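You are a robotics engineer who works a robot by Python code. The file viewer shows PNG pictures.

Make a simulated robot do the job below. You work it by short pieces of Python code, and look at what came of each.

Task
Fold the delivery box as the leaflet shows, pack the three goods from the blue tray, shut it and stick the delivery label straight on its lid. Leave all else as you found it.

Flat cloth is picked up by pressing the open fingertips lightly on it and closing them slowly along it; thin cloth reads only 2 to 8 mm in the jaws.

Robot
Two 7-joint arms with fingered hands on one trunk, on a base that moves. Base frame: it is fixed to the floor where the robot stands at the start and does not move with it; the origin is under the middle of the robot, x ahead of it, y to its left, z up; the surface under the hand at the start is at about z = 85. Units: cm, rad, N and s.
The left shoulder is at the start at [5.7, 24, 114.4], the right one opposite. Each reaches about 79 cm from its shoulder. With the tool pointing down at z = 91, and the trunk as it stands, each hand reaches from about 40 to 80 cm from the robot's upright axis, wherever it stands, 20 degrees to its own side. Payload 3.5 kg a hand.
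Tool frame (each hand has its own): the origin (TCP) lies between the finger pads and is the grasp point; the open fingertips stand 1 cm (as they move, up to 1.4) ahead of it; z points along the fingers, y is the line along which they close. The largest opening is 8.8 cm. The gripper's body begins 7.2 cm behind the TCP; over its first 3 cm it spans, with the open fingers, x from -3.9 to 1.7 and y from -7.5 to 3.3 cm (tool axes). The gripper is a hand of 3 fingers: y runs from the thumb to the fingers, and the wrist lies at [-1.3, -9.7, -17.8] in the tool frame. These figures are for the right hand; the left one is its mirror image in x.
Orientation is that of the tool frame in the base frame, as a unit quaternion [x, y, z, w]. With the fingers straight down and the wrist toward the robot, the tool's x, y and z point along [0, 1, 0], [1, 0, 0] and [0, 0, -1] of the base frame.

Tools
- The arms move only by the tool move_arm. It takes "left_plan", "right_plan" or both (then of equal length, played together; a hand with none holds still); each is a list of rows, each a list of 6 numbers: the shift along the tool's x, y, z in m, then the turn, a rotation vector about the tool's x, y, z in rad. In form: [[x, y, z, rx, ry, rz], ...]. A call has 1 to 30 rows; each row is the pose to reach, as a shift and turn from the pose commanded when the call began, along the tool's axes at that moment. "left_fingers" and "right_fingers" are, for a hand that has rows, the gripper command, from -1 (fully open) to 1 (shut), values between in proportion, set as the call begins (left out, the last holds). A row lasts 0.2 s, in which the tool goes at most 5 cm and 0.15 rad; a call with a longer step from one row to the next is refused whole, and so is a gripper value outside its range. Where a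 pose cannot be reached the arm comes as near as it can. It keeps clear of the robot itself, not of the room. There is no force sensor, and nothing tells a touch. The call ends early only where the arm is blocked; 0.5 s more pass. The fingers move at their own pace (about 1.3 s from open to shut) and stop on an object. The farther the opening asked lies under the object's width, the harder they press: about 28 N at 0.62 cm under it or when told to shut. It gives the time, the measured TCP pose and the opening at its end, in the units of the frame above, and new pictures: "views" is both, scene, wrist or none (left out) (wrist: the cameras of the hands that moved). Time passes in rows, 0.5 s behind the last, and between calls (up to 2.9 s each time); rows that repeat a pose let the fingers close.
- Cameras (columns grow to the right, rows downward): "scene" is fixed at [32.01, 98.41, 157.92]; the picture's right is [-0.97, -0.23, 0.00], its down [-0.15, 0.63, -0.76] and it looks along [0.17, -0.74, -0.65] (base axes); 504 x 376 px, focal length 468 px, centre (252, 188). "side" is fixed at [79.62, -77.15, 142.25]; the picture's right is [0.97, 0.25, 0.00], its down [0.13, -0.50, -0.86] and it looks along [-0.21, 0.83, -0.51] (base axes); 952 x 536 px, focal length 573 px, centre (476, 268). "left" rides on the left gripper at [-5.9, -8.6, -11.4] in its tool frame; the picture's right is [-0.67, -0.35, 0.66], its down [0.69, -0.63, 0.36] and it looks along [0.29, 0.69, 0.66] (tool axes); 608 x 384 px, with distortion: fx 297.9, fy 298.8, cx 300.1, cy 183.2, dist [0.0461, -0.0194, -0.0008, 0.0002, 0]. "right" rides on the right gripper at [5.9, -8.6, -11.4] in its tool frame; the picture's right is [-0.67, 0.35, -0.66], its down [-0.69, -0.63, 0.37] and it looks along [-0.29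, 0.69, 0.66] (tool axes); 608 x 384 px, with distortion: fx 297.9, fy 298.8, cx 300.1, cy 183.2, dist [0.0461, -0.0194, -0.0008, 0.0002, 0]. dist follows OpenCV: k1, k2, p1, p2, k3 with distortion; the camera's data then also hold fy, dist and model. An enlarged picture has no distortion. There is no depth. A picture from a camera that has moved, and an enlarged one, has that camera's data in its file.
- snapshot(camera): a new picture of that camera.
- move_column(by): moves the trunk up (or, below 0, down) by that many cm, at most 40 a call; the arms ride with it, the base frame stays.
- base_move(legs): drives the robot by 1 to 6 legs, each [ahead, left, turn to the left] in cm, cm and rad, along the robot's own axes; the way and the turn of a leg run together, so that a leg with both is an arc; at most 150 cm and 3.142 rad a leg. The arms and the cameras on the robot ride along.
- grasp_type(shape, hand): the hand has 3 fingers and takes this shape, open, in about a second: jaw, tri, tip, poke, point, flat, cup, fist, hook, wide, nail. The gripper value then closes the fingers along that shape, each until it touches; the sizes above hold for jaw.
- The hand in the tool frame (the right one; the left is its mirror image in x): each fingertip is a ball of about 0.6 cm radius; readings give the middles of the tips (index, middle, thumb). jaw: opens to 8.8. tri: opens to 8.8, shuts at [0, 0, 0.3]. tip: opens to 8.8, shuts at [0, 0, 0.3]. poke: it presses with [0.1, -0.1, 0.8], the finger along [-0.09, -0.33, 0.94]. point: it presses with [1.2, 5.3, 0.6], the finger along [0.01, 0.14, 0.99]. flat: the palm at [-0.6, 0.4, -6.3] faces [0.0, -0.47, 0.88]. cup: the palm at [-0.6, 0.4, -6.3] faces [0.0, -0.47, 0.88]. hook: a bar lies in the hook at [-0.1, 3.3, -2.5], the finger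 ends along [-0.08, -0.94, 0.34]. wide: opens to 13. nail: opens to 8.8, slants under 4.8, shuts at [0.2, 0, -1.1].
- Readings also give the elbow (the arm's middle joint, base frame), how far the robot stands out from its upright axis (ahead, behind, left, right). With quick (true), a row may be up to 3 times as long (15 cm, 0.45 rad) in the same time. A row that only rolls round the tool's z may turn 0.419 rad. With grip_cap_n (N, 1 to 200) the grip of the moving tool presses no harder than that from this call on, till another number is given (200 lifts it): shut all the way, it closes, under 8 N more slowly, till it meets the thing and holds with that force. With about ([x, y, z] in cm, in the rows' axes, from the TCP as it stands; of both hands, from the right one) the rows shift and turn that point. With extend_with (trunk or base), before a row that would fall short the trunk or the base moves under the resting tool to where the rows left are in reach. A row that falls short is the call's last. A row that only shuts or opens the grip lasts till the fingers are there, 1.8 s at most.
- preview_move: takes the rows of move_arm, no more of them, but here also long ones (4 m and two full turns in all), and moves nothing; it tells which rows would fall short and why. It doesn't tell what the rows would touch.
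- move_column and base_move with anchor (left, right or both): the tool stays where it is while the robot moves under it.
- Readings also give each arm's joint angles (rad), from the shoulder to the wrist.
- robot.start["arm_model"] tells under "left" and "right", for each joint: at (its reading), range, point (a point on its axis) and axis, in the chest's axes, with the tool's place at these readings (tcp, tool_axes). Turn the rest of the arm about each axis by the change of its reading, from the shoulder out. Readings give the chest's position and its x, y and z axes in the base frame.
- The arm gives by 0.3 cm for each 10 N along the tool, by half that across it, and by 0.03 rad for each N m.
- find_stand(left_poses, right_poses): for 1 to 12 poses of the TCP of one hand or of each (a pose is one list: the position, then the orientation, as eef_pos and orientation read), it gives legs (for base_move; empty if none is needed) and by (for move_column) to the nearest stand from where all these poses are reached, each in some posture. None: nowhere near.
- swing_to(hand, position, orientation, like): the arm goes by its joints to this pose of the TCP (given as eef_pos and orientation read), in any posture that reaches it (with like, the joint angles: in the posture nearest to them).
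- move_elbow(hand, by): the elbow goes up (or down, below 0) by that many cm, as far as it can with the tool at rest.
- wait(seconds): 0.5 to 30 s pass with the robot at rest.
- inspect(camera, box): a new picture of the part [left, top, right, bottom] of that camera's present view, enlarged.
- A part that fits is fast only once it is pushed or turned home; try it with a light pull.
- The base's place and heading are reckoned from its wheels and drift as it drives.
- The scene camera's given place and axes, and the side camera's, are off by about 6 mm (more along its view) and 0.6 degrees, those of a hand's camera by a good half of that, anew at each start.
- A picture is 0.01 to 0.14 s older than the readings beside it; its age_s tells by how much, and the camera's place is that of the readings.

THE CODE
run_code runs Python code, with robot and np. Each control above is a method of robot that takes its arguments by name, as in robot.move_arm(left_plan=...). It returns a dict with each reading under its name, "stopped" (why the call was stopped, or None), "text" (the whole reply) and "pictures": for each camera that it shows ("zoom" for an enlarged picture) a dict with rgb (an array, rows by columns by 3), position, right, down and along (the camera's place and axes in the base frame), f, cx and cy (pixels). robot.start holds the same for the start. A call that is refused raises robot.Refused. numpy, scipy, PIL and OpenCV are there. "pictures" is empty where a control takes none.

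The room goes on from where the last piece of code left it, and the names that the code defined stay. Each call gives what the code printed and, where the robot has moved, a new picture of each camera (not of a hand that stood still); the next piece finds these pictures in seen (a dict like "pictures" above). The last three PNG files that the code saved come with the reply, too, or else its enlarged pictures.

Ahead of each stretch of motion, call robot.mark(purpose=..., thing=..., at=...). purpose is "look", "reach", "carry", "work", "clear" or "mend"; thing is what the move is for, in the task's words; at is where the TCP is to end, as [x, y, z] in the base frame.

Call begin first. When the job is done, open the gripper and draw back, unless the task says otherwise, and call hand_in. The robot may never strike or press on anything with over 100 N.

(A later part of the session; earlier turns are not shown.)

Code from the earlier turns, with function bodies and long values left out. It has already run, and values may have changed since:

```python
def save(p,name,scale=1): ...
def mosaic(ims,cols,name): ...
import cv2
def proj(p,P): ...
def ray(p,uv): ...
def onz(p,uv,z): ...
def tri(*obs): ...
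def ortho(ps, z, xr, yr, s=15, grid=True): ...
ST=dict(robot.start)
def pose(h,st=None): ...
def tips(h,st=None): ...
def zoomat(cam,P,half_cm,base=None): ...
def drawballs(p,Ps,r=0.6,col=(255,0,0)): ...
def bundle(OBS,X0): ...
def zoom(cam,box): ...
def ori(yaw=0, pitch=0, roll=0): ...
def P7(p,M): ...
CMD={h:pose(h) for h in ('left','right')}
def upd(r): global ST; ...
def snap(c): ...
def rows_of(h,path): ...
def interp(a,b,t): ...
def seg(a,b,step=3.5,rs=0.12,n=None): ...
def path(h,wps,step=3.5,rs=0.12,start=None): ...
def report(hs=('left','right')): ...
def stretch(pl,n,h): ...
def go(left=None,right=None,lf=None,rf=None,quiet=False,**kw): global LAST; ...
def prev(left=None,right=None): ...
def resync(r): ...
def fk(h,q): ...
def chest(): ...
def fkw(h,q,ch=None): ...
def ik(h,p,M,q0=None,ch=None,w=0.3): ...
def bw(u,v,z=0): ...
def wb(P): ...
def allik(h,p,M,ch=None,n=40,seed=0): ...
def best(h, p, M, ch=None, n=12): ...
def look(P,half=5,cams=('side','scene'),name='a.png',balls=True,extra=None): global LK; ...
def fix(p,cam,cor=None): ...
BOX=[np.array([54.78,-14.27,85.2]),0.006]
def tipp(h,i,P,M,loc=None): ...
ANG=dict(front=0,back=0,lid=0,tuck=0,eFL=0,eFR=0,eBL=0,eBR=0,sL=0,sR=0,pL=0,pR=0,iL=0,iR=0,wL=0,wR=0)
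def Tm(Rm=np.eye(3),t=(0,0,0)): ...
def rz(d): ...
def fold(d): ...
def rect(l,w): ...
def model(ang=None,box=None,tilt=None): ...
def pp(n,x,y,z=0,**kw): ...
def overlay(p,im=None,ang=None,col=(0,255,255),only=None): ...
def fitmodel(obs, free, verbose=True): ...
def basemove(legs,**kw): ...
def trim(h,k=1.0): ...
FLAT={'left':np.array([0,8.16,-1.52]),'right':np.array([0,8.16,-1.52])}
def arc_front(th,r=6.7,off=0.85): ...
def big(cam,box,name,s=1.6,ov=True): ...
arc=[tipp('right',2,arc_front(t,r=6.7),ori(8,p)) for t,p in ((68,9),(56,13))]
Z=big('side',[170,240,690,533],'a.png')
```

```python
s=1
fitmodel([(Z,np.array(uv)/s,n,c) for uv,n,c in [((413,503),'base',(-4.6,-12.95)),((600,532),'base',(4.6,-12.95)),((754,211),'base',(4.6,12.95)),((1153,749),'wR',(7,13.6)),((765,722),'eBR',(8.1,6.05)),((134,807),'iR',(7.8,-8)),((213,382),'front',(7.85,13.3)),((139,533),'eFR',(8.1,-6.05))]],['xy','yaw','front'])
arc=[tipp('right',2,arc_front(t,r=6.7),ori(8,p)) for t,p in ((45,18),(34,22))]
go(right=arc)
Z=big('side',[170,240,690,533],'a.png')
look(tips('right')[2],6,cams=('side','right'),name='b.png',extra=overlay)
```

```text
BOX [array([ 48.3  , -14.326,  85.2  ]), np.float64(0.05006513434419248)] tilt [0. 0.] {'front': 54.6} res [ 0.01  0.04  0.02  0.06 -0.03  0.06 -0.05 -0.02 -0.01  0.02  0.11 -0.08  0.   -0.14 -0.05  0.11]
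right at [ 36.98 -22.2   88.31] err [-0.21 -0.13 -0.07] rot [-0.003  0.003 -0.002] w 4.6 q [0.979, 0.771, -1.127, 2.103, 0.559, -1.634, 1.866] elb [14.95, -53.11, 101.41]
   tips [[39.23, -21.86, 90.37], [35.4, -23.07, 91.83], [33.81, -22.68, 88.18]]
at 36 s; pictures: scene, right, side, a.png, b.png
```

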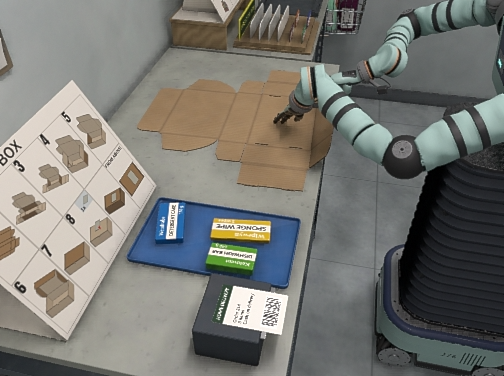

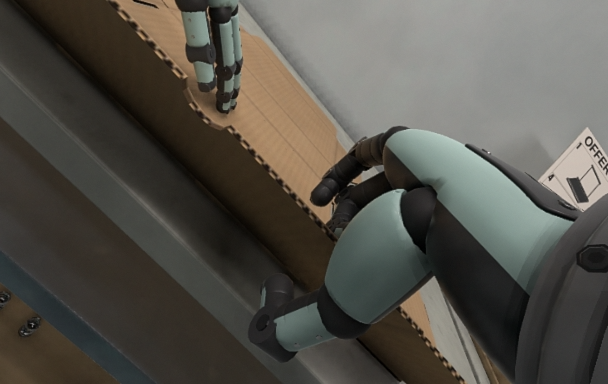

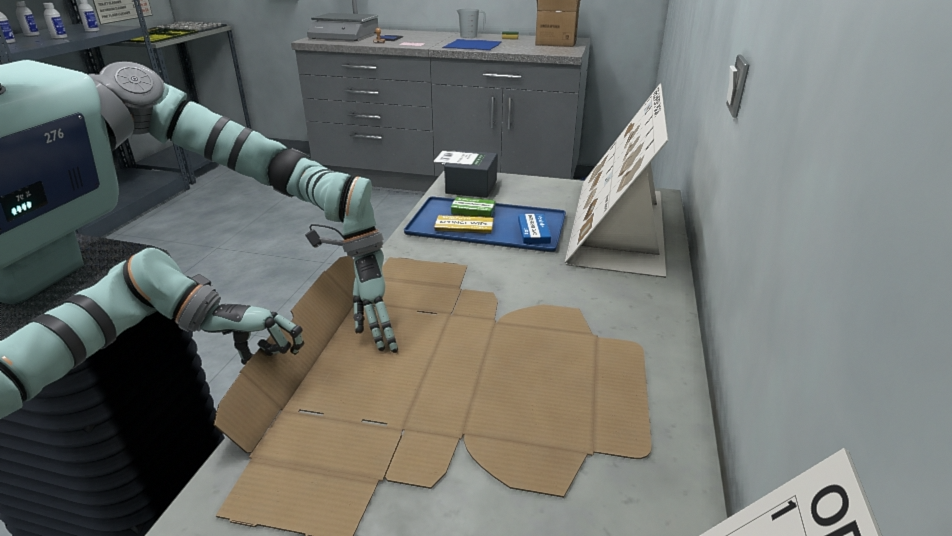

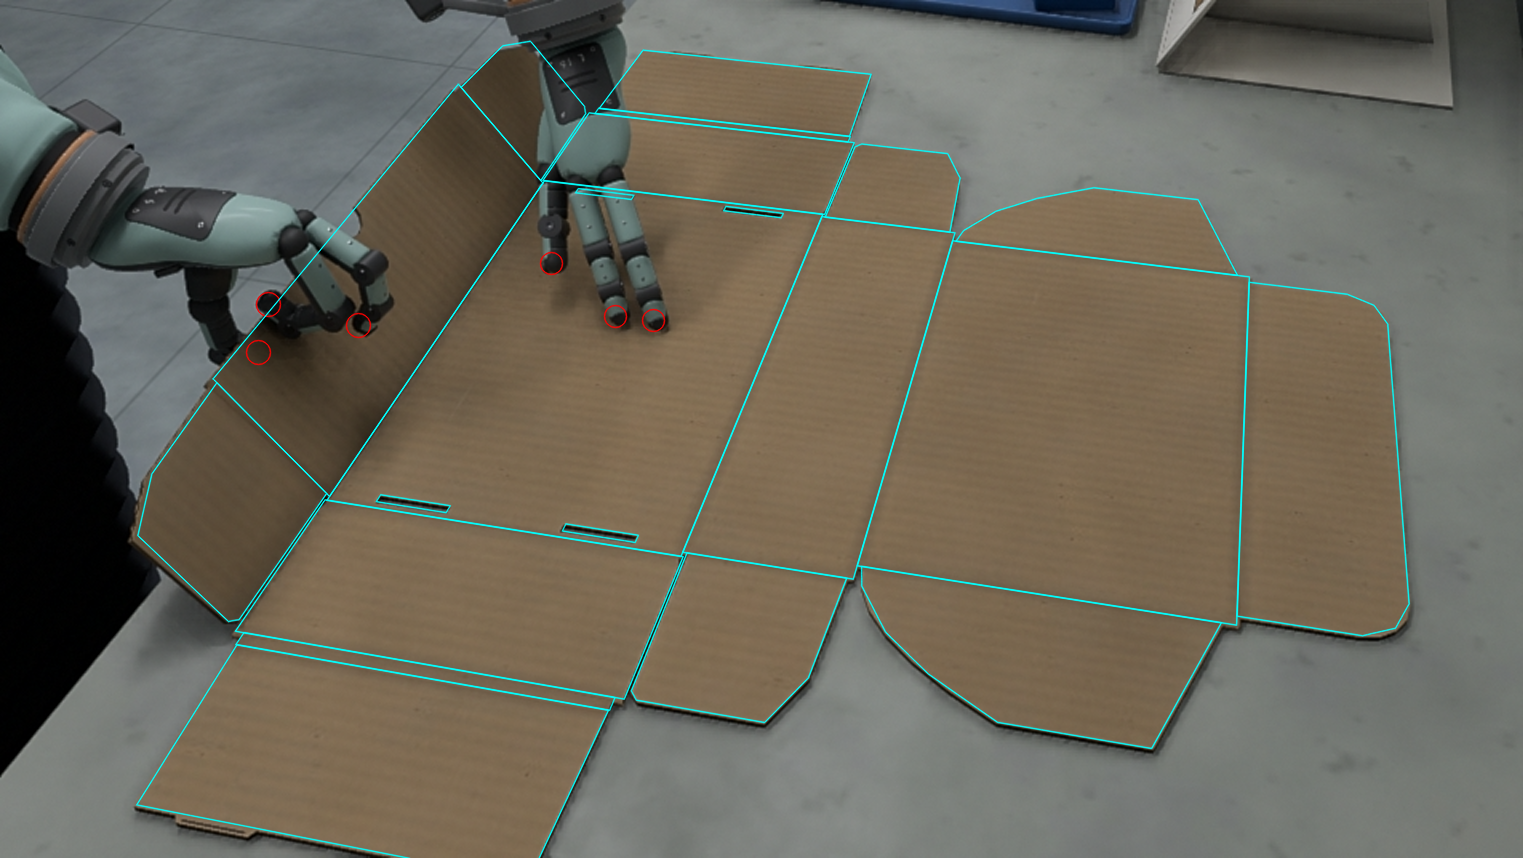

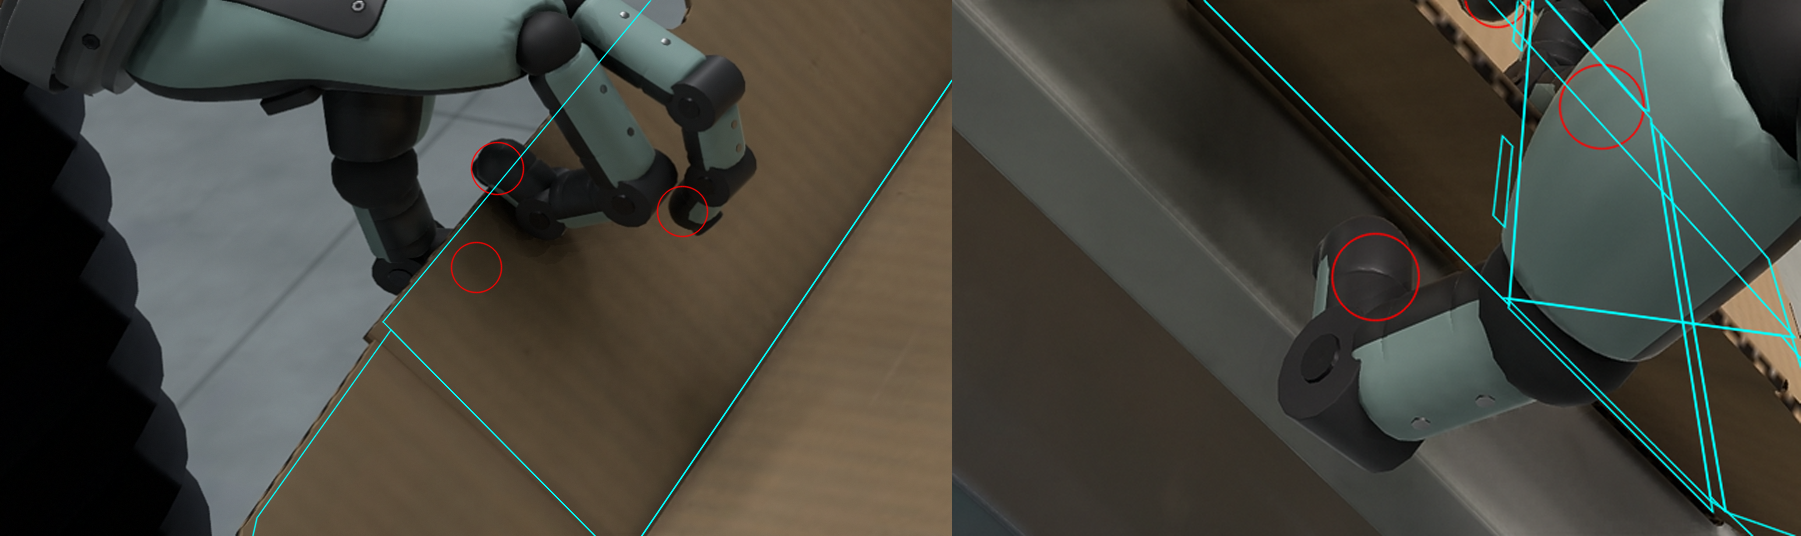

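```python
def handpts(h,p,M,ft=None,shape=None):
    # rough spheres (centre, radius, name) of the hand
    ft=np.array(ST[h+'_fingertips'] if ft is None else ft,float); s=1 if h=='right' else -1
    W=np.array([-1.3*s,-9.7,-17.8]); a=np.array([0,0.602,0.799]); out=[]
    def cap(A,B,r,n,k=None):
        A=np.array(A,float);B=np.array(B,float)
        for t in np.linspace(0,1,k or max(2,int(np.linalg.norm(B-A)/0.8)+1)): out.append((A+(B-A)*t,r,n))
    cap(W,W+2*a,4.3,'wrist',2); cap(W+4*a,W+5.5*a,3.7,'cuff',2)
    for dx in(-0.9,0.9): cap(W+8*a+[dx+0.6*s,0,0],[dx-0.3*s,1.0,-7.3],1.55,'palm',6)
    cam=np.array([6.1*s,-9.3,-12.1]); out.append((cam,2.0,'cam')); cap(cam,W+5.5*a,0.6,'stalk')
    for i,x in((0,0.75*s),(1,-1.1*s)):
        B=np.array([x,2.1,-6.6]); T=ft[i]; d=np.linalg.norm(T-B); L1,L2=4.2,4.3
        e=(T-B)/d; nrm=np.array([0,e[2],-e[1]]); nrm/=np.linalg.norm(nrm)
        al=min((L1*L1-L2*L2+d*d)/(2*d),L1); K=B+e*al+nrm*np.sqrt(max(L1*L1-al*al,0))*0.8
        cap(B,K,0.8,'f%d'%i); cap(K,T-(T-K)/np.linalg.norm(T-K)*1.0,0.7,'f%d'%i); out.append((T,0.6,'tip%d'%i))
    B=np.array([0.6*s,-3.2,-8.0]); T=ft[2]
    if (shape or ST[h+'_shape'])=='nail' and T[2]<-0.5: K=T+[0,-2.1,-0.65]
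    else: K=T+(B-T)/np.linalg.norm(B-T)*2.2
    cap(B,B+(K-B)*0.45,1.25,'th'); cap(B+(K-B)*0.45,K,0.8,'th'); cap(K,T+(K-T)*0.45,0.7,'th'); out.append((T,0.6,'tip2'))
    C=np.array([o[0] for o in out])@M.T+p
    return C,np.array([o[1] for o in out]),[o[2] for o in out]
def pdist(F,poly,C):
    L=(C-F[:3,3])@F[:3,:3]; P=np.array(poly,float); z=np.maximum(np.abs(L[:,2]+0.125)-0.125,0)
    A=P;Bv=np.roll(P,-1,0)-P
    D=L[:,None,:2]-A[None]; t=np.clip((D*Bv).sum(-1)/(Bv*Bv).sum(-1),0,1)
    d=np.linalg.norm(D-t[...,None]*Bv,axis=-1).min(1)
    cr=Bv[None,:,0]*D[...,1]-Bv[None,:,1]*D[...,0]; ins=(cr>=0).all(1)|(cr<=0).all(1)
    d[ins]=0; return np.hypot(d,z)
def clear(h,pm,ang=None,ft=None,shape=None,thr=0.8,box=None,tilt=None,skip=()):
    C,r,n=handpts(h,pm[0],pm[1],ft,shape); F,W=model(ang,box,tilt); out=[]
    for k in W:
        if k.startswith('slot') or k in skip: continue
        poly=((W[k]-F[k][:3,3])@F[k][:3,:3])[:,:2]
        d=pdist(F[k],poly,C)-r; best={}
        for i in np.where(d<thr)[0]: best[n[i]]=min(best.get(n[i],9),d[i])
        out+=['%s-%s %.1f'%(a,k,b) for a,b in best.items()]
    d=C[:,2]-r-84.95; best={}
    for i in np.where((d<thr)&(C[:,0]>35.5-r))[0]: best[n[i]]=min(best.get(n[i],9),d[i])
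    out+=['%s-table %.1f'%(a,b) for a,b in best.items() if not a.startswith('tip')]
    return ', '.join(out)
def hh(pl,pr,fl=None,fr=None,sl=None,sr=None):
    A,ra,na=handpts('left',*pl,fl,sl); B,rb,nb=handpts('right',*pr,fr,sr)
    D=np.linalg.norm(A[:,None]-B[None],axis=-1)-ra[:,None]-rb[None]; i,j=np.unravel_index(D.argmin(),D.shape)
    return '%s/%s %.1f'%(na[i],nb[j],D[i,j])
def drawhands(z,im):
    for h in('left','right'):
        C,r,n=handpts(h,*pose(h))
        for c,rr in zip(C,r):
            u=proj(z,c[None])[0]; d=(c-z['position'])@z['along']
            if np.abs(u).max()<5000 and d>1: cv2.circle(im,(int(u[0]),int(u[1])),int(rr*z['f']/d),(255,200,0),1,cv2.LINE_AA)
    return im
ANG['front']=52
z=zoom('side',[130,160,450,380]); save(drawhands(z,z['rgb'].copy()),'a.png',1.5)
ML=ori(-62,-14,13)
hold=tipp('left',0,bw(4.6,1.5,-0.3),ML,FLAT['left'])
pl=path('left',[(CMD['left'][0]+[0.5,0,1.6],None),(hold[0]+[0,0,1.6],ML),hold+(0.9,)],step=2)
arc=[tipp('right',2,arc_front(t,r=6.8),ori(8,max(0,26-t*0.2))) for t in range(50,156,15)]
prev(left=pl,right=arc)
for t,a in zip(range(50,156,15),arc): print(t,clear('right',a,{'front':t}),'|',clear('left',(hold[0]+[0,0,0.8],ML),{'front':t},skip=['base']),'|',hh(hold,a))
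```

```text
every row is in reach
left fingertips at the last pose, as now bent (base frame): [[51.7, -13.1, 85.1], [53.8, -12.8, 85.0], [47.8, -12.1, 87.2]]
right fingertips at the last pose, as now bent (base frame): [[51.5, -21.0, 88.9], [48.4, -22.2, 91.7], [45.6, -21.9, 88.9]]
50 th-front 0.6, tip2-front 0.0 |  | tip2/f0 11.5
65 th-front 0.8, tip2-front -0.0 |  | tip2/tip0 11.0
80 tip2-front 0.0 |  | f0/f0 10.4
95 tip2-front -0.0 |  | f0/f0 9.4
110 tip2-front -0.0 |  | f0/f0 8.5
125 tip2-front 0.0 |  | f0/f0 7.7
140 th-front 0.7, tip2-front -0.0 |  | f0/f0 7.2
155 th-front 0.6, tip2-front -0.0 | th-front 0.5 | f0/f0 7.1
at 36 s; pictures: scene, side, a.png
```

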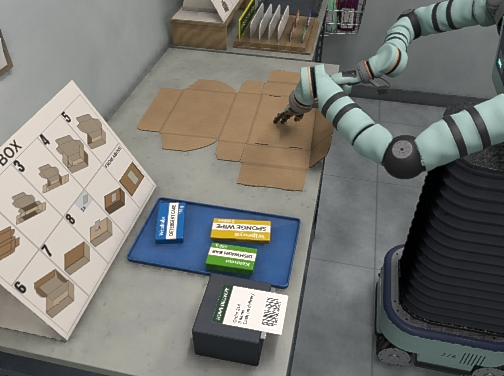

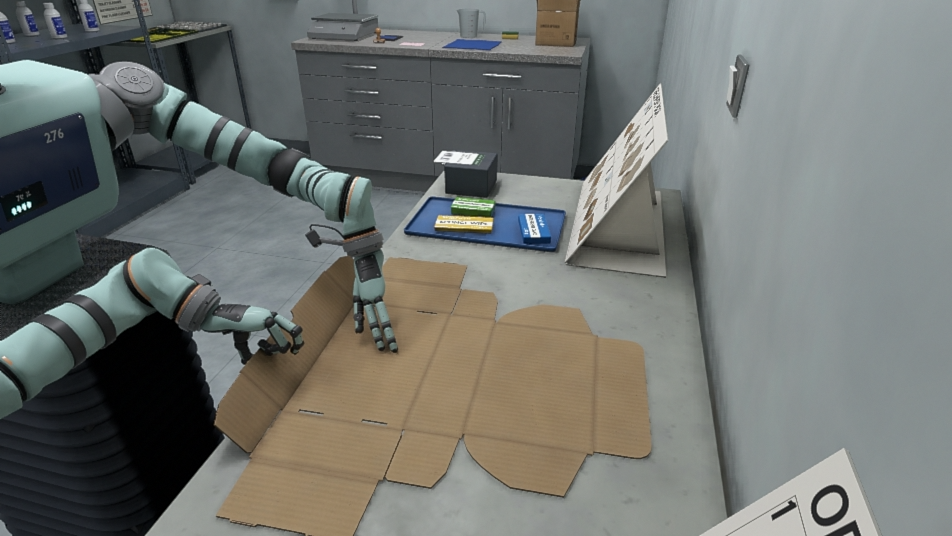

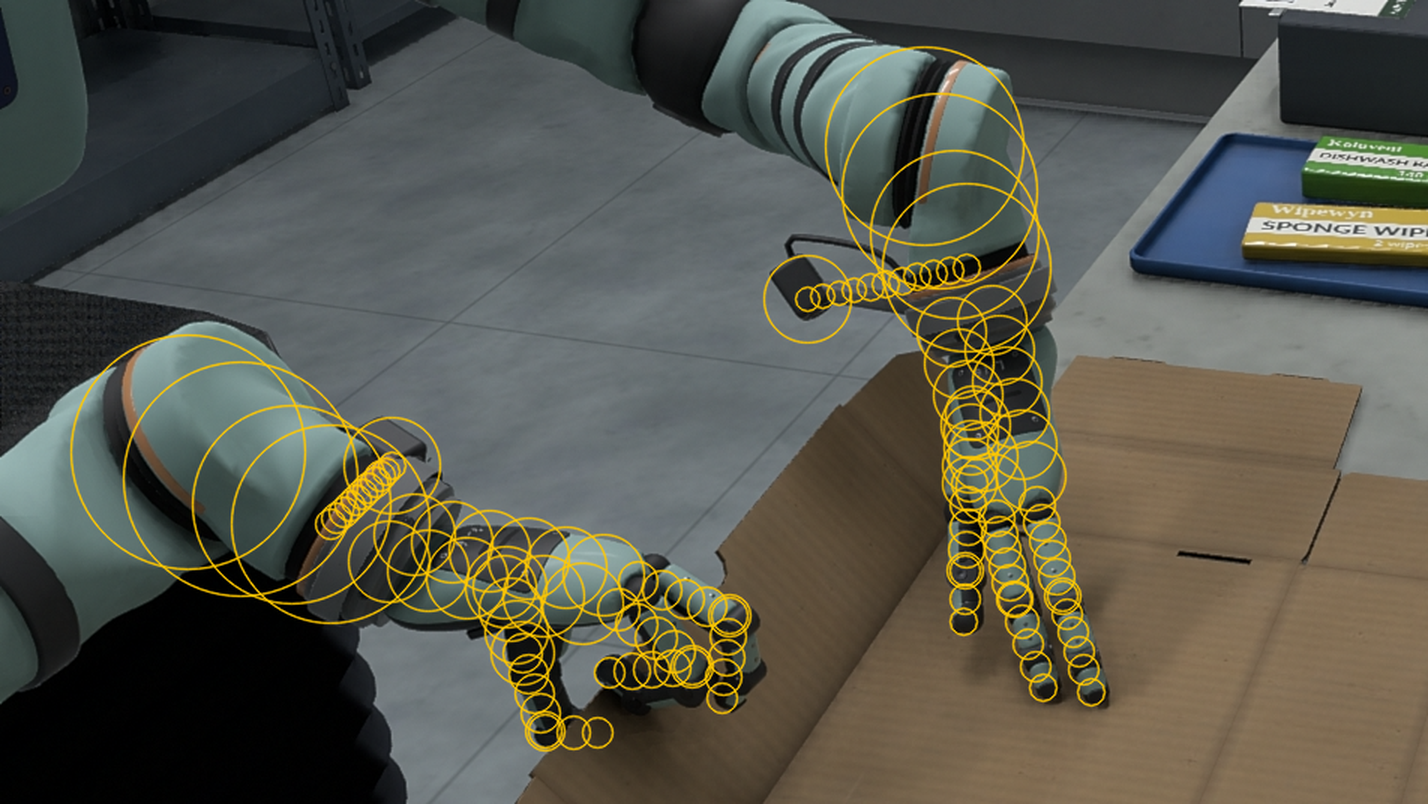

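```python
trim('right',0.6)
robot.mark(purpose="reach",thing="floor of the delivery box",at=list(map(float,hold[0])))
go(left=pl)
ths=[50,65,80,95,110,125,140,153]
arc=[tipp('right',2,arc_front(t,r=6.8),ori(8,max(0,26-t*0.2))) for t in ths]
robot.mark(purpose="work",thing="front wall of the delivery box",at=list(map(float,arc[-1][0])))
go(right=arc); ANG['front']=150
Z=big('side',[170,240,690,533],'b.png')
```

```text
left at [48.63 -5.34 85.71] err [-0.2  -0.    0.32] rot [-0.013 -0.004  0.001] w 0.01 q [1.14, 0.431, -0.682, 1.159, 1.321, -1.515, 0.016] elb [19.78, 14.35, 102.06]
   tips [[51.79, -13.31, 85.79], [53.84, -13.0, 85.66], [47.76, -12.04, 87.76]]
right at [ 48.2  -21.32  88.69] err [-0.5   0.18  0.72] rot [0.002 0.009 0.003] w 4.77 q [1.272, 0.593, -1.042, 1.388, 1.152, -1.405, 1.325] elb [20.87, -46.1, 106.59]
   tips [[51.06, -20.89, 89.74], [48.07, -22.01, 92.58], [45.13, -21.83, 89.72]]
at 39 s; pictures: scene, right, left, side, b.png
```

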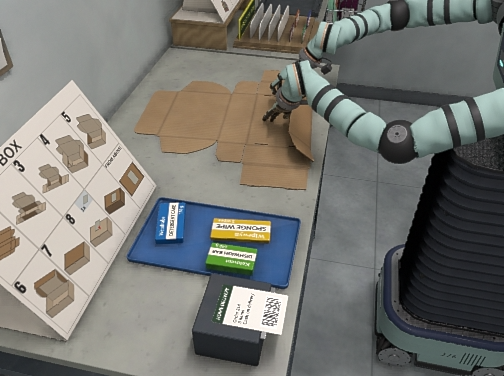

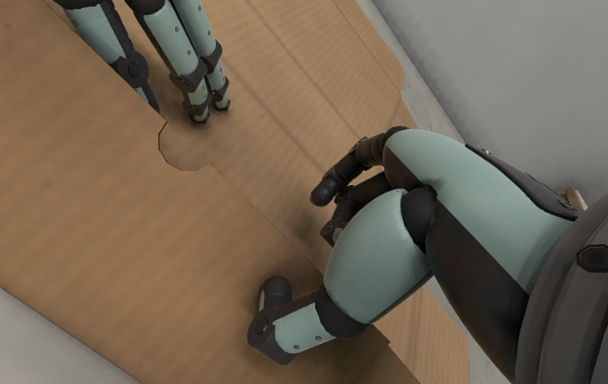

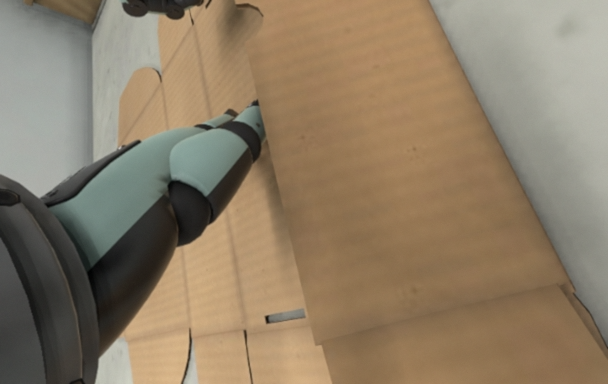

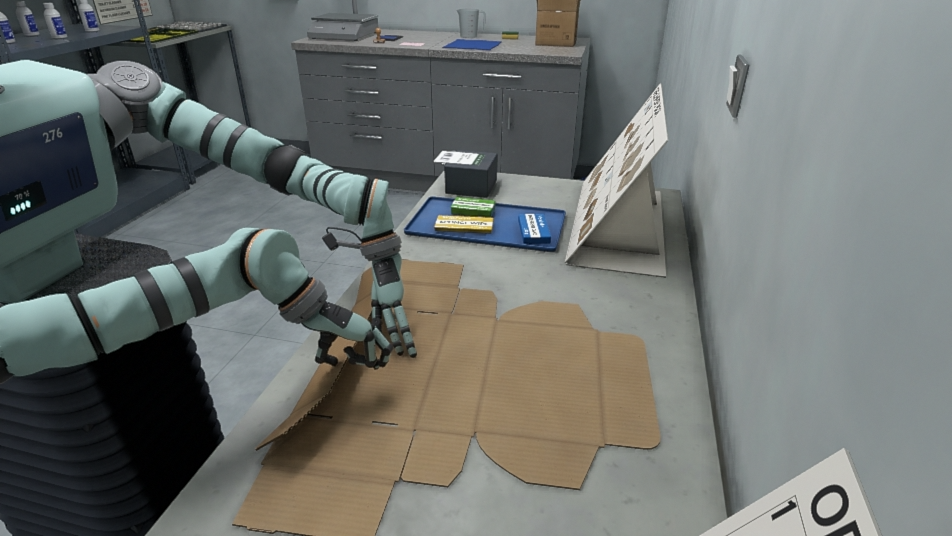

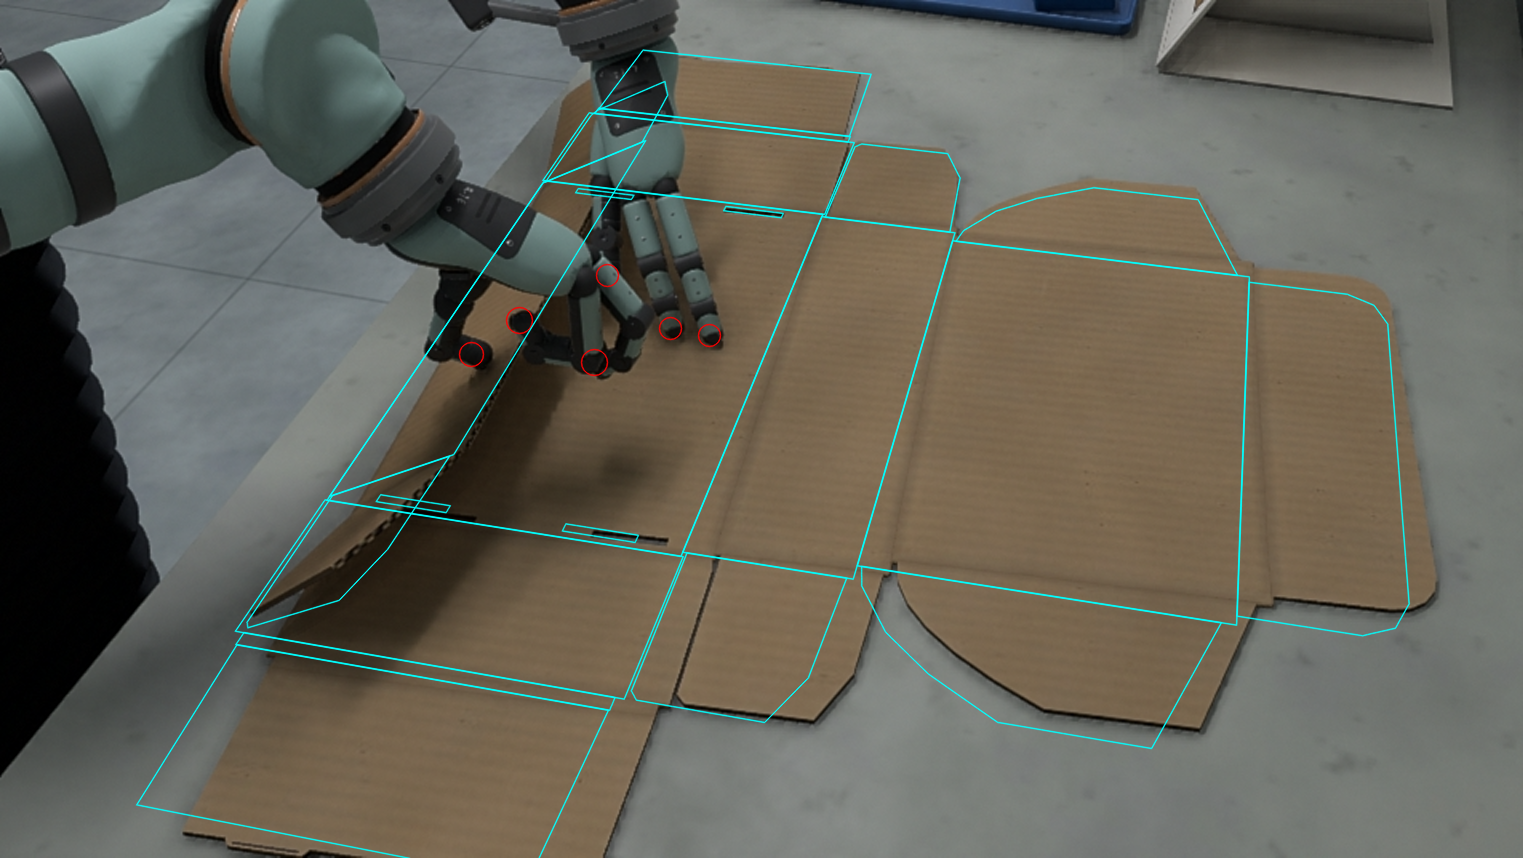

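```python
fitmodel([(Z,np.array(uv),n,c) for uv,n,c in [((630,537),'base',(4.6,-12.95)),((754,212),'base',(4.6,12.95)),((1200,728),'wR',(7,13.6)),((815,719),'eBR',(8.1,6.05)),((183,832),'iR',(7.8,-8)),((857,72),'iL',(7.8,-8))]],['xy','yaw'])
ANG['front']=140;ANG['eFR']=-15;ANG['eFL']=-15
look(bw(-5,-15,3),7,cams=('side','right'),name='b.png',extra=overlay)
look(bw(-5,14,3),7,cams=('scene','left'),name='c.png',extra=overlay)
```

```text
BOX [array([ 49.056, -14.584,  85.2  ]), np.float64(0.10632519243801739)] tilt [0. 0.] {} res [ 0.03  0.06 -0.03  0.04 -0.05 -0.06 -0.03  0.    0.04  0.01  0.04 -0.  ]
at 39 s; pictures: b.png, c.png
```

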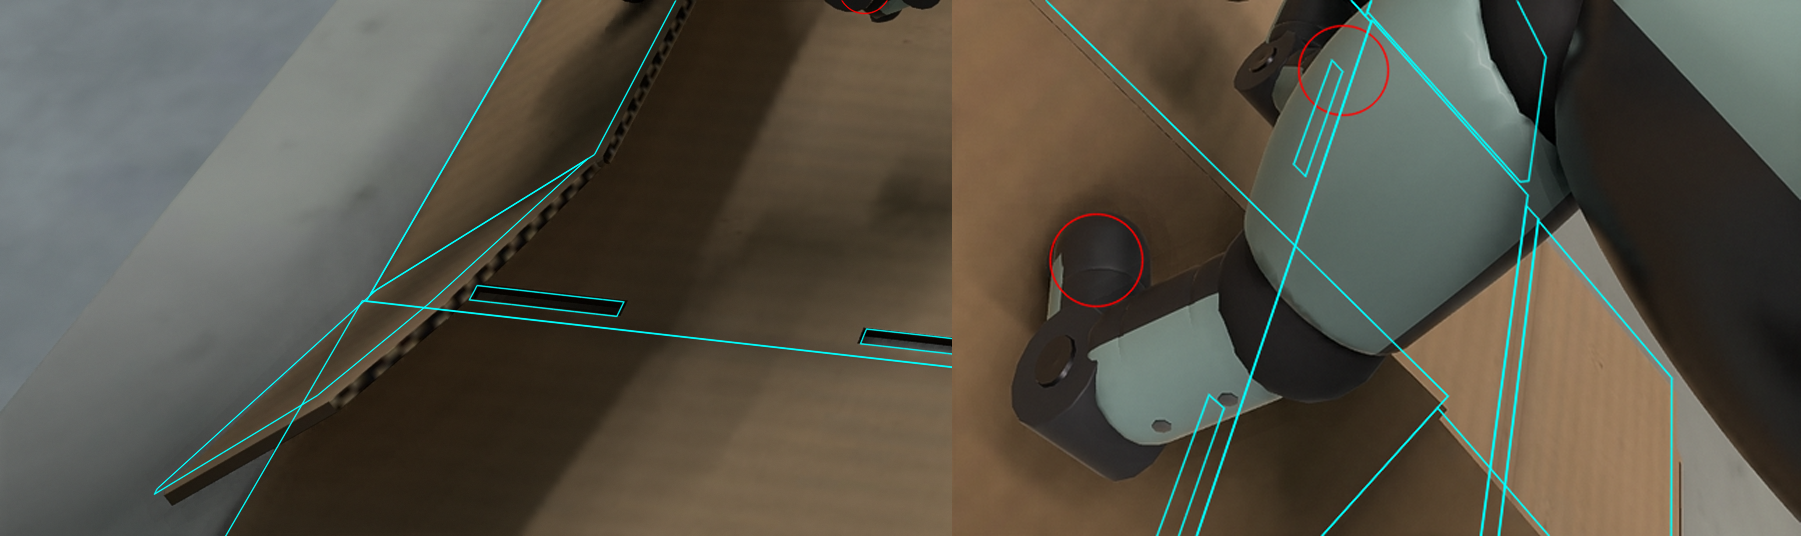

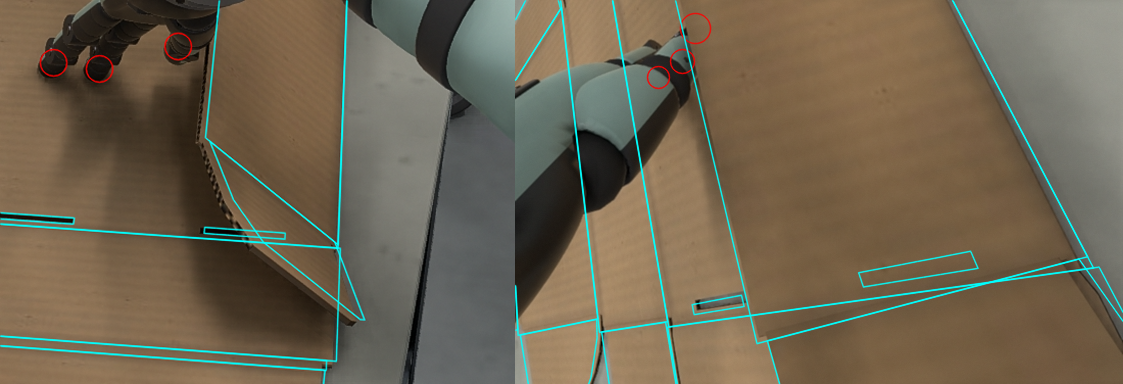

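```python
ths=[130,110,90,70,58]
arc=[tipp('right',2,arc_front(t,r=7.0),ori(10,max(0,26-t*0.2))) for t in ths]
robot.mark(purpose="clear",thing="front wall of the delivery box",at=list(map(float,arc[-1][0])))
go(right=arc); ANG.update(front=80,eFL=0,eFR=0)
Z=big('side',[170,240,690,533],'a.png')
```

```text
right at [ 40.05 -22.76  90.57] err [-0.01  0.04  0.08] rot [-0.001 -0.001 -0.001] w 4.61 q [1.089, 0.806, -1.051, 1.997, 0.829, -1.539, 1.689] elb [17.11, -53.17, 104.57]
   tips [[42.53, -22.3, 92.32], [38.96, -23.61, 94.27], [37.04, -23.35, 90.91]]
at 41 s; pictures: scene, right, left, side, a.png
```

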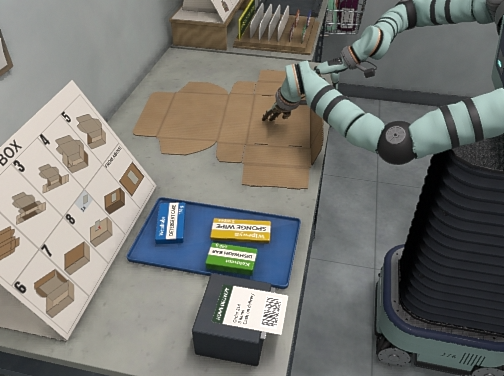

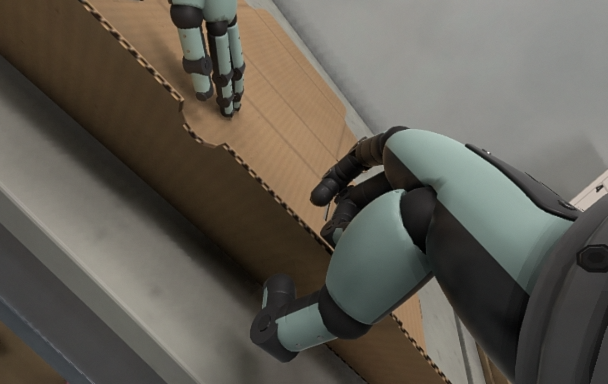

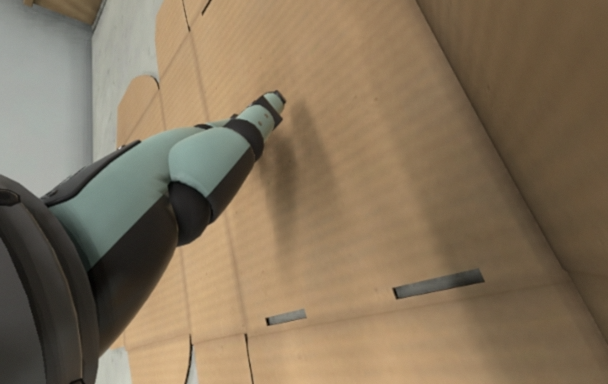

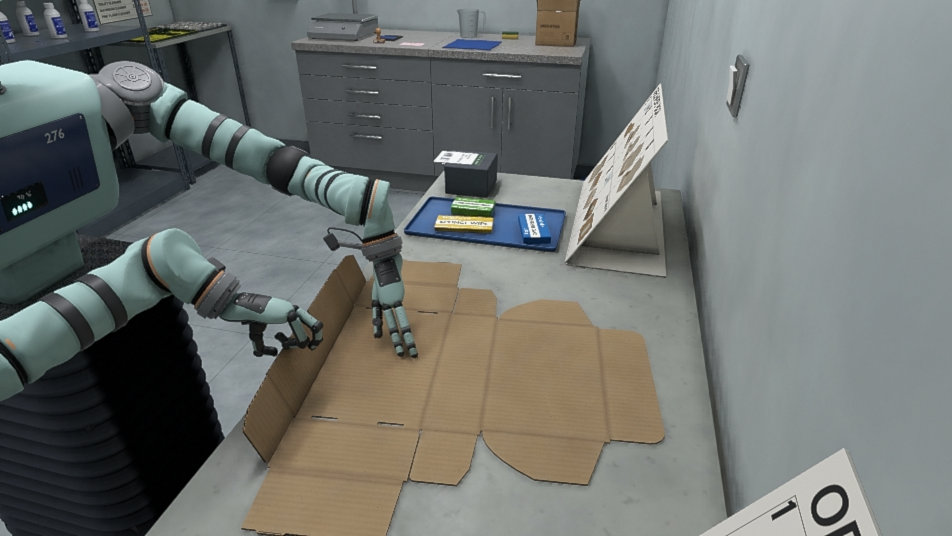

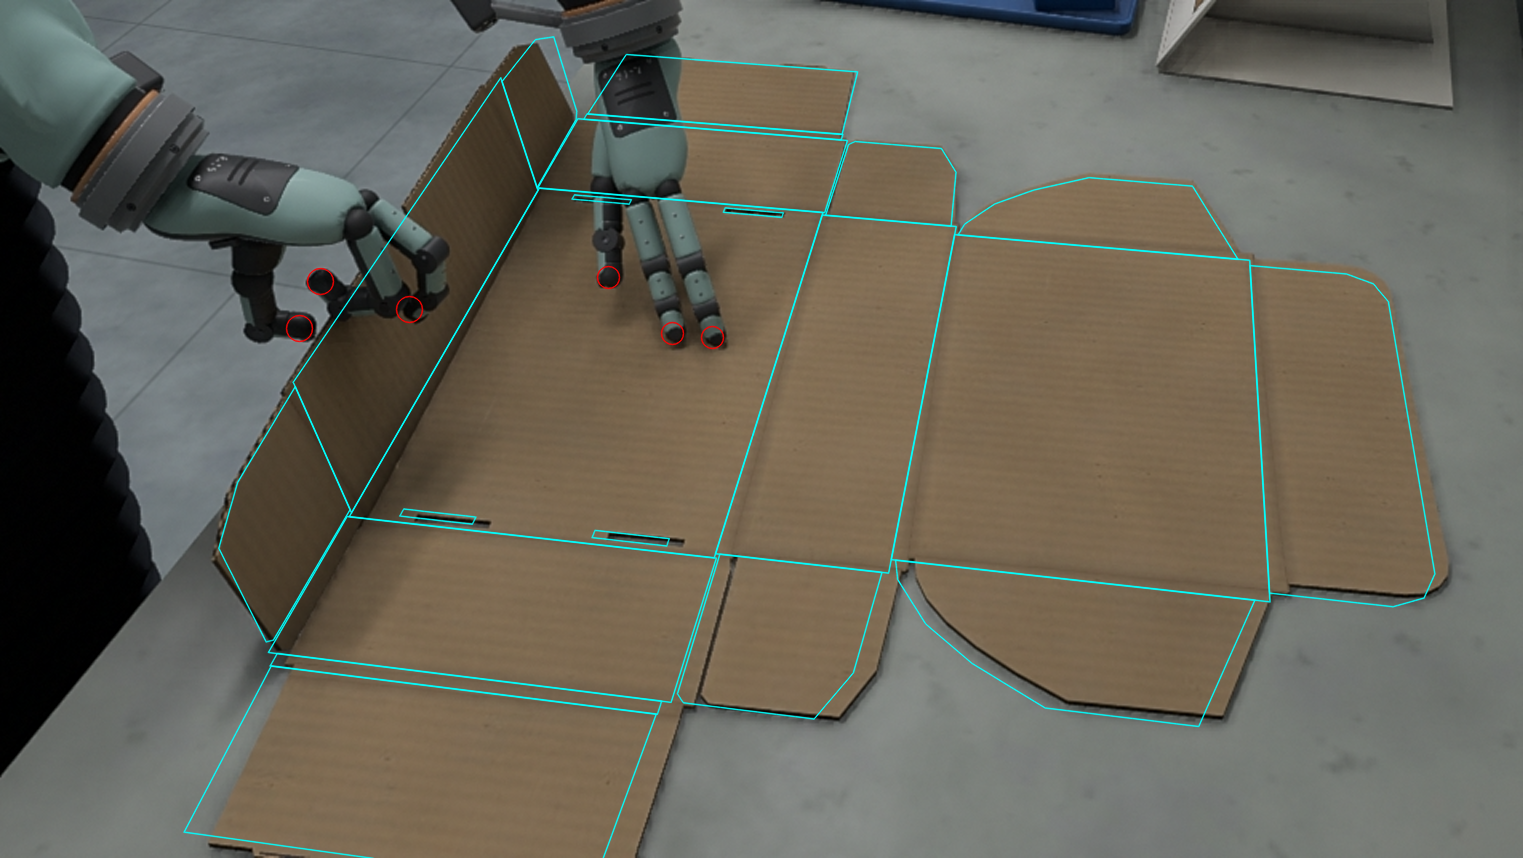

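```python
fitmodel([(Z,np.array(uv),n,c) for uv,n,c in [((646,539),'base',(4.6,-12.95)),((452,520),'base',(-4.6,-12.95)),((1223,715),'wR',(7,13.6)),((838,716),'eBR',(8.1,6.05)),((208,843),'iR',(7.8,-8)),((851,71),'iL',(7.8,-8)),((282,391),'front',(7.85,13.3)),((215,558),'eFR',(8.1,-6.05)),((536,42),'eFL',(8.1,6.05)),((477,89),'front',(7.85,-13.3))]],['xy','yaw','front','eFR','eFL'])
look(tips('right')[2],5,cams=('side','right'),name='b.png',extra=overlay)
Zc=big('scene',[180,50,380,200],'c.png',2.2)
report()
```

```text
BOX [array([ 49.444, -14.637,  85.2  ]), np.float64(0.13358062941829232)] tilt [0. 0.] {'front': 70.4, 'eFR': 0.0, 'eFL': 1.0} res [ 0.02  0.02 -0.03  0.08 -0.08 -0.03  0.03 -0.02  0.07  0.02  0.03 -0.02 -0.12  0.09  0.01  0.07 -0.   -0.02  0.07 -0.24]
left at [48.81 -5.48 85.74] err [-0.02 -0.14  0.35] rot [-0.021 -0.006  0.001] w 0.01 q [1.138, 0.435, -0.679, 1.168, 1.319, -1.511, 0.017] elb [20.15, 14.77, 102.19]
   tips [[51.9, -13.45, 85.78], [53.98, -13.05, 85.61], [47.95, -12.18, 87.74]]
right at [ 40.05 -22.76  90.57] err [-0.01  0.04  0.08] rot [-0.001 -0.001 -0.001] w 4.61 q [1.089, 0.806, -1.051, 1.997, 0.829, -1.539, 1.689] elb [17.11, -53.17, 104.57]
   tips [[42.53, -22.3, 92.32], [38.96, -23.61, 94.27], [37.04, -23.35, 90.91]]
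at 41 s; pictures: b.png, c.png
```

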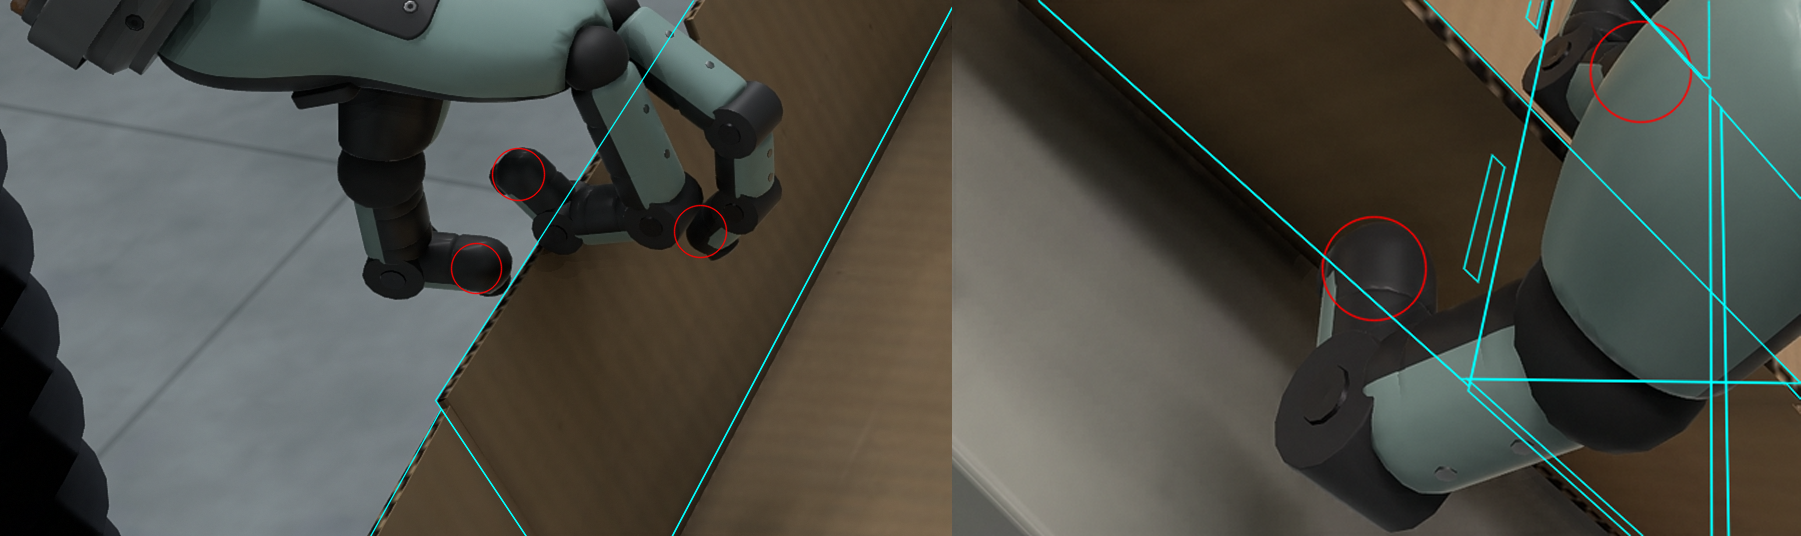

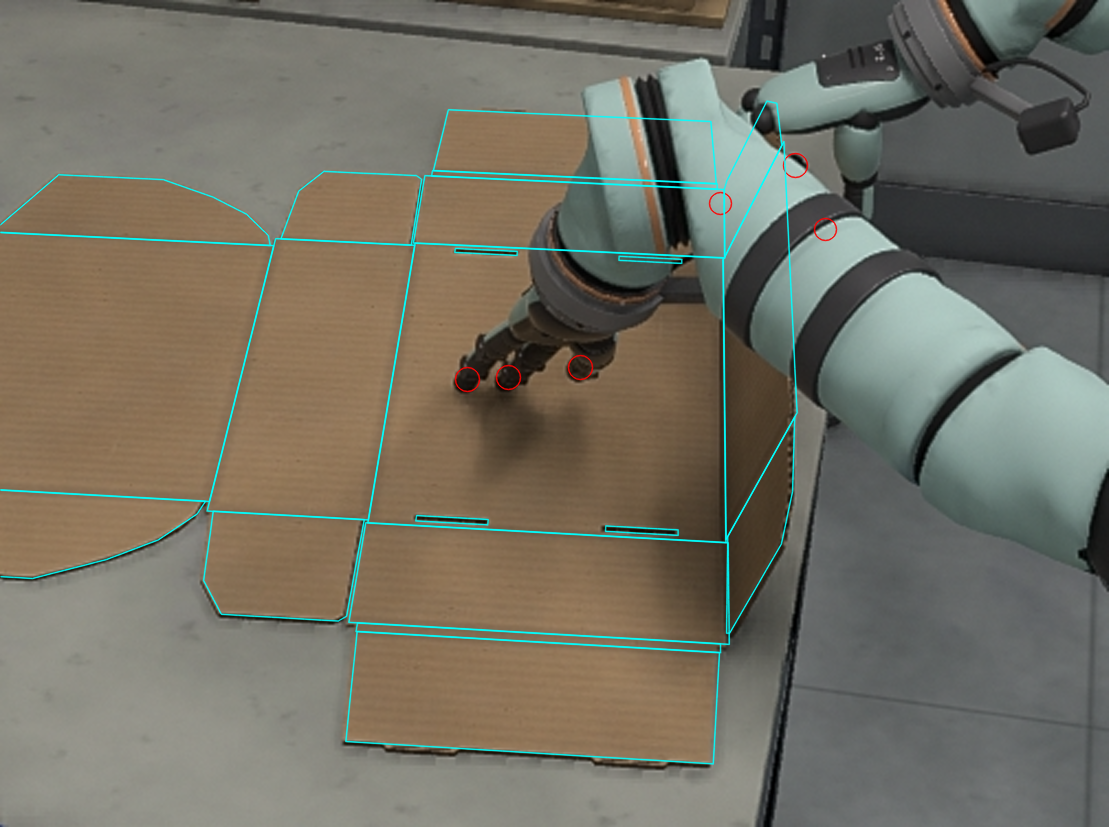

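```python
_hp=handpts
def handpts(h,p,M,ft=None,shape=None):
    C,r,n=_hp(h,p,M,ft,shape); s=1 if h=='right' else -1
    W=np.array([-1.3*s,-9.7,-17.8]); a=np.array([0,0.602,0.799]); b=np.array([0,0.799,-0.602])
    ring=np.array([W+6.8*a+2.5*(np.cos(t)*b+np.sin(t)*np.array([1,0,0])) for t in np.arange(10)*np.pi/5])
    return np.vstack([C,ring@M.T+p]),np.concatenate([r,np.full(10,1.2)]),n+['cuff']*10
FT={'flatL':[[-0.91,7.73,-1.71],[0.89,8.59,-1.34],[-4.1,4.32,-3.77]],'flatR':[[0.91,7.73,-1.71],[-0.89,8.59,-1.34],[4.1,4.32,-3.77]],
    'jawR':[[0.46,4.94,0.2],[-0.79,4.97,0.28],[-0.04,-4.97,0.09]],'jawL':[[-0.47,4.94,0.22],[0.85,4.94,0.26],[-0.01,-4.92,0.13]]}
def onpanel(n,loc,Mloc,tip,ang=None,box=None,tilt=None):
    F=model(ang,box,tilt)[0][n]; M=F[:3,:3]@Mloc; P=(F@np.array([*loc,1]))[:3]
    return (P-M@np.array(tip),M)
def chx(dx=0,dy=0,dz=0):
    c,C=chest(); return (c+[dx,dy,dz],C)
def ikpath(h,pl,ch=None,q=None,every=1,lab=None):
    out=[]
    for i,(p,M) in enumerate(pl):
        q,e=ik(h,p,M,q,ch,w=0.15); out.append(q)
        if i%every==0: print(lab[i] if lab else i,np.round(q,2),'e%.2f'%e,np.round(fkw(h,q,ch)[2][[3,5]]).tolist())
    return out
TH=[0,20,40,60,80,100,120,138]
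DEL=[8,0,-12,-22,-25,-27,-30,-32]; PSI=[7,4,-1,-4,-5,-5,-5,-5]
pin=[onpanel('back',(6.6,9.5,-0.95 if t>0 else 0.6),ori(-90+d,28-s),FLAT['left'],{'back':t}) for t,d,s in zip(TH,DEL,PSI)]
for t,a in zip(TH,pin): print(t,clear('left',a,{'back':t if t else 18},FT['flatL'],'flat',thr=0.5))
ch=chx(13.9)
fine=path('left',pin,start=CMD['left'],step=5,rs=0.3)
qs=ikpath('left',fine,ch,every=2)
```

```text
0 f0-back -0.5, tip0-back 0.3, f1-back -0.7, th-back 0.5, tip2-back 0.1, f1-lid -0.3, palm-eBL -0.3, f1-eBL -0.5, th-eBL -0.3, tip2-eBL 0.1, f1-wL -0.1
20 f0-back -0.6, tip0-back 0.1, f1-back -0.7, tip1-back 0.1, tip2-back 0.1, f1-lid -0.3, tip1-lid 0.2, palm-eBL -0.1, f0-eBL 0.4, f1-eBL 0.0, th-eBL -1.2, tip2-eBL -0.4, f1-wL 0.0, cam-iL -0.2, cam-table -0.1, th-table 0.2
40 f0-back -0.5, tip0-back 0.1, f1-back -0.6, tip1-back 0.0, f1-lid -0.7, tip1-lid 0.2, palm-eBL -0.7, f0-eBL -0.2, f1-eBL 0.2, th-eBL -0.7, tip2-eBL -0.0, palm-wL 0.4, f1-wL -0.4
60 f0-back -0.6, tip0-back 0.2, f1-back -0.5, tip1-back 0.0, f0-lid 0.4, f1-lid -0.7, tip1-lid 0.3, f0-eBL 0.1, th-eBL 0.1, tip2-eBL 0.2, palm-wL -1.1, f1-wL -0.7
80 f0-back -0.7, tip0-back 0.2, f1-back -0.5, tip1-back 0.0, f0-lid 0.3, f1-lid -0.7, tip1-lid 0.3, f0-eBL 0.2, th-eBL 0.2, tip2-eBL 0.3, palm-wL -1.5, f0-wL 0.2, f1-wL -0.8
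100 f0-back -0.7, tip0-back 0.2, f1-back -0.5, tip1-back 0.0, f0-lid 0.2, f1-lid -0.7, tip1-lid 0.3, f0-eBL 0.2, th-eBL 0.2, tip2-eBL 0.3, palm-wL -1.6, f0-wL 0.0, f1-wL -0.8
120 f0-back -0.7, tip0-back 0.2, f1-back -0.5, tip1-back 0.0, f0-lid 0.1, f1-lid -0.7, tip1-lid 0.4, f0-eBL 0.2, th-eBL 0.2, tip2-eBL 0.3, palm-wL -1.6, f0-wL -0.3, f1-wL -0.8
138 f0-back -0.7, tip0-back 0.2, f1-back -0.5, tip1-back 0.0, f0-lid -0.0, f1-lid -0.7, tip1-lid 0.4, f0-eBL 0.2, th-eBL 0.2, tip2-eBL 0.3, palm-wL -1.6, f0-wL -0.5, f1-wL -0.8
0 [ 0.81  0.65 -0.62  1.73  1.38 -1.5   0.13] e0.00 [[27.0, 23.0, 97.0], [47.0, 3.0, 103.0]]
2 [ 0.78  0.57 -0.35  1.25  1.78 -1.38 -0.62] e0.00 [[27.0, 22.0, 96.0], [54.0, 14.0, 98.0]]
4 [ 0.91  0.47 -0.16  0.78  2.01 -1.51 -1.19] e0.00 [[30.0, 18.0, 98.0], [59.0, 19.0, 94.0]]
6 [ 0.97  0.45 -0.09  0.71  2.03 -1.56 -1.6 ] e0.00 [[31.0, 18.0, 99.0], [60.0, 19.0, 96.0]]
8 [ 0.97  0.46 -0.08  0.83  2.01 -1.62 -1.83] e0.00 [[31.0, 18.0, 99.0], [60.0, 19.0, 99.0]]
10 [ 0.85  0.48 -0.06  1.18  1.9  -1.56 -1.96] e0.00 [[29.0, 19.0, 97.0], [57.0, 17.0, 102.0]]
12 [ 0.67  0.45 -0.01  1.53  1.72 -1.43 -2.13] e0.00 [[24.0, 20.0, 93.0], [51.0, 16.0, 103.0]]
14 [ 0.49  0.36  0.04  1.8   1.54 -1.3  -2.4 ] e0.00 [[19.0, 19.0, 89.0], [45.0, 15.0, 102.0]]
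16 [ 0.3   0.24  0.06  1.97  1.44 -1.13 -2.81] e0.00 [[14.0, 16.0, 86.0], [39.0, 14.0, 99.0]]
at 41 s; pictures: none, as the robot has not moved
```

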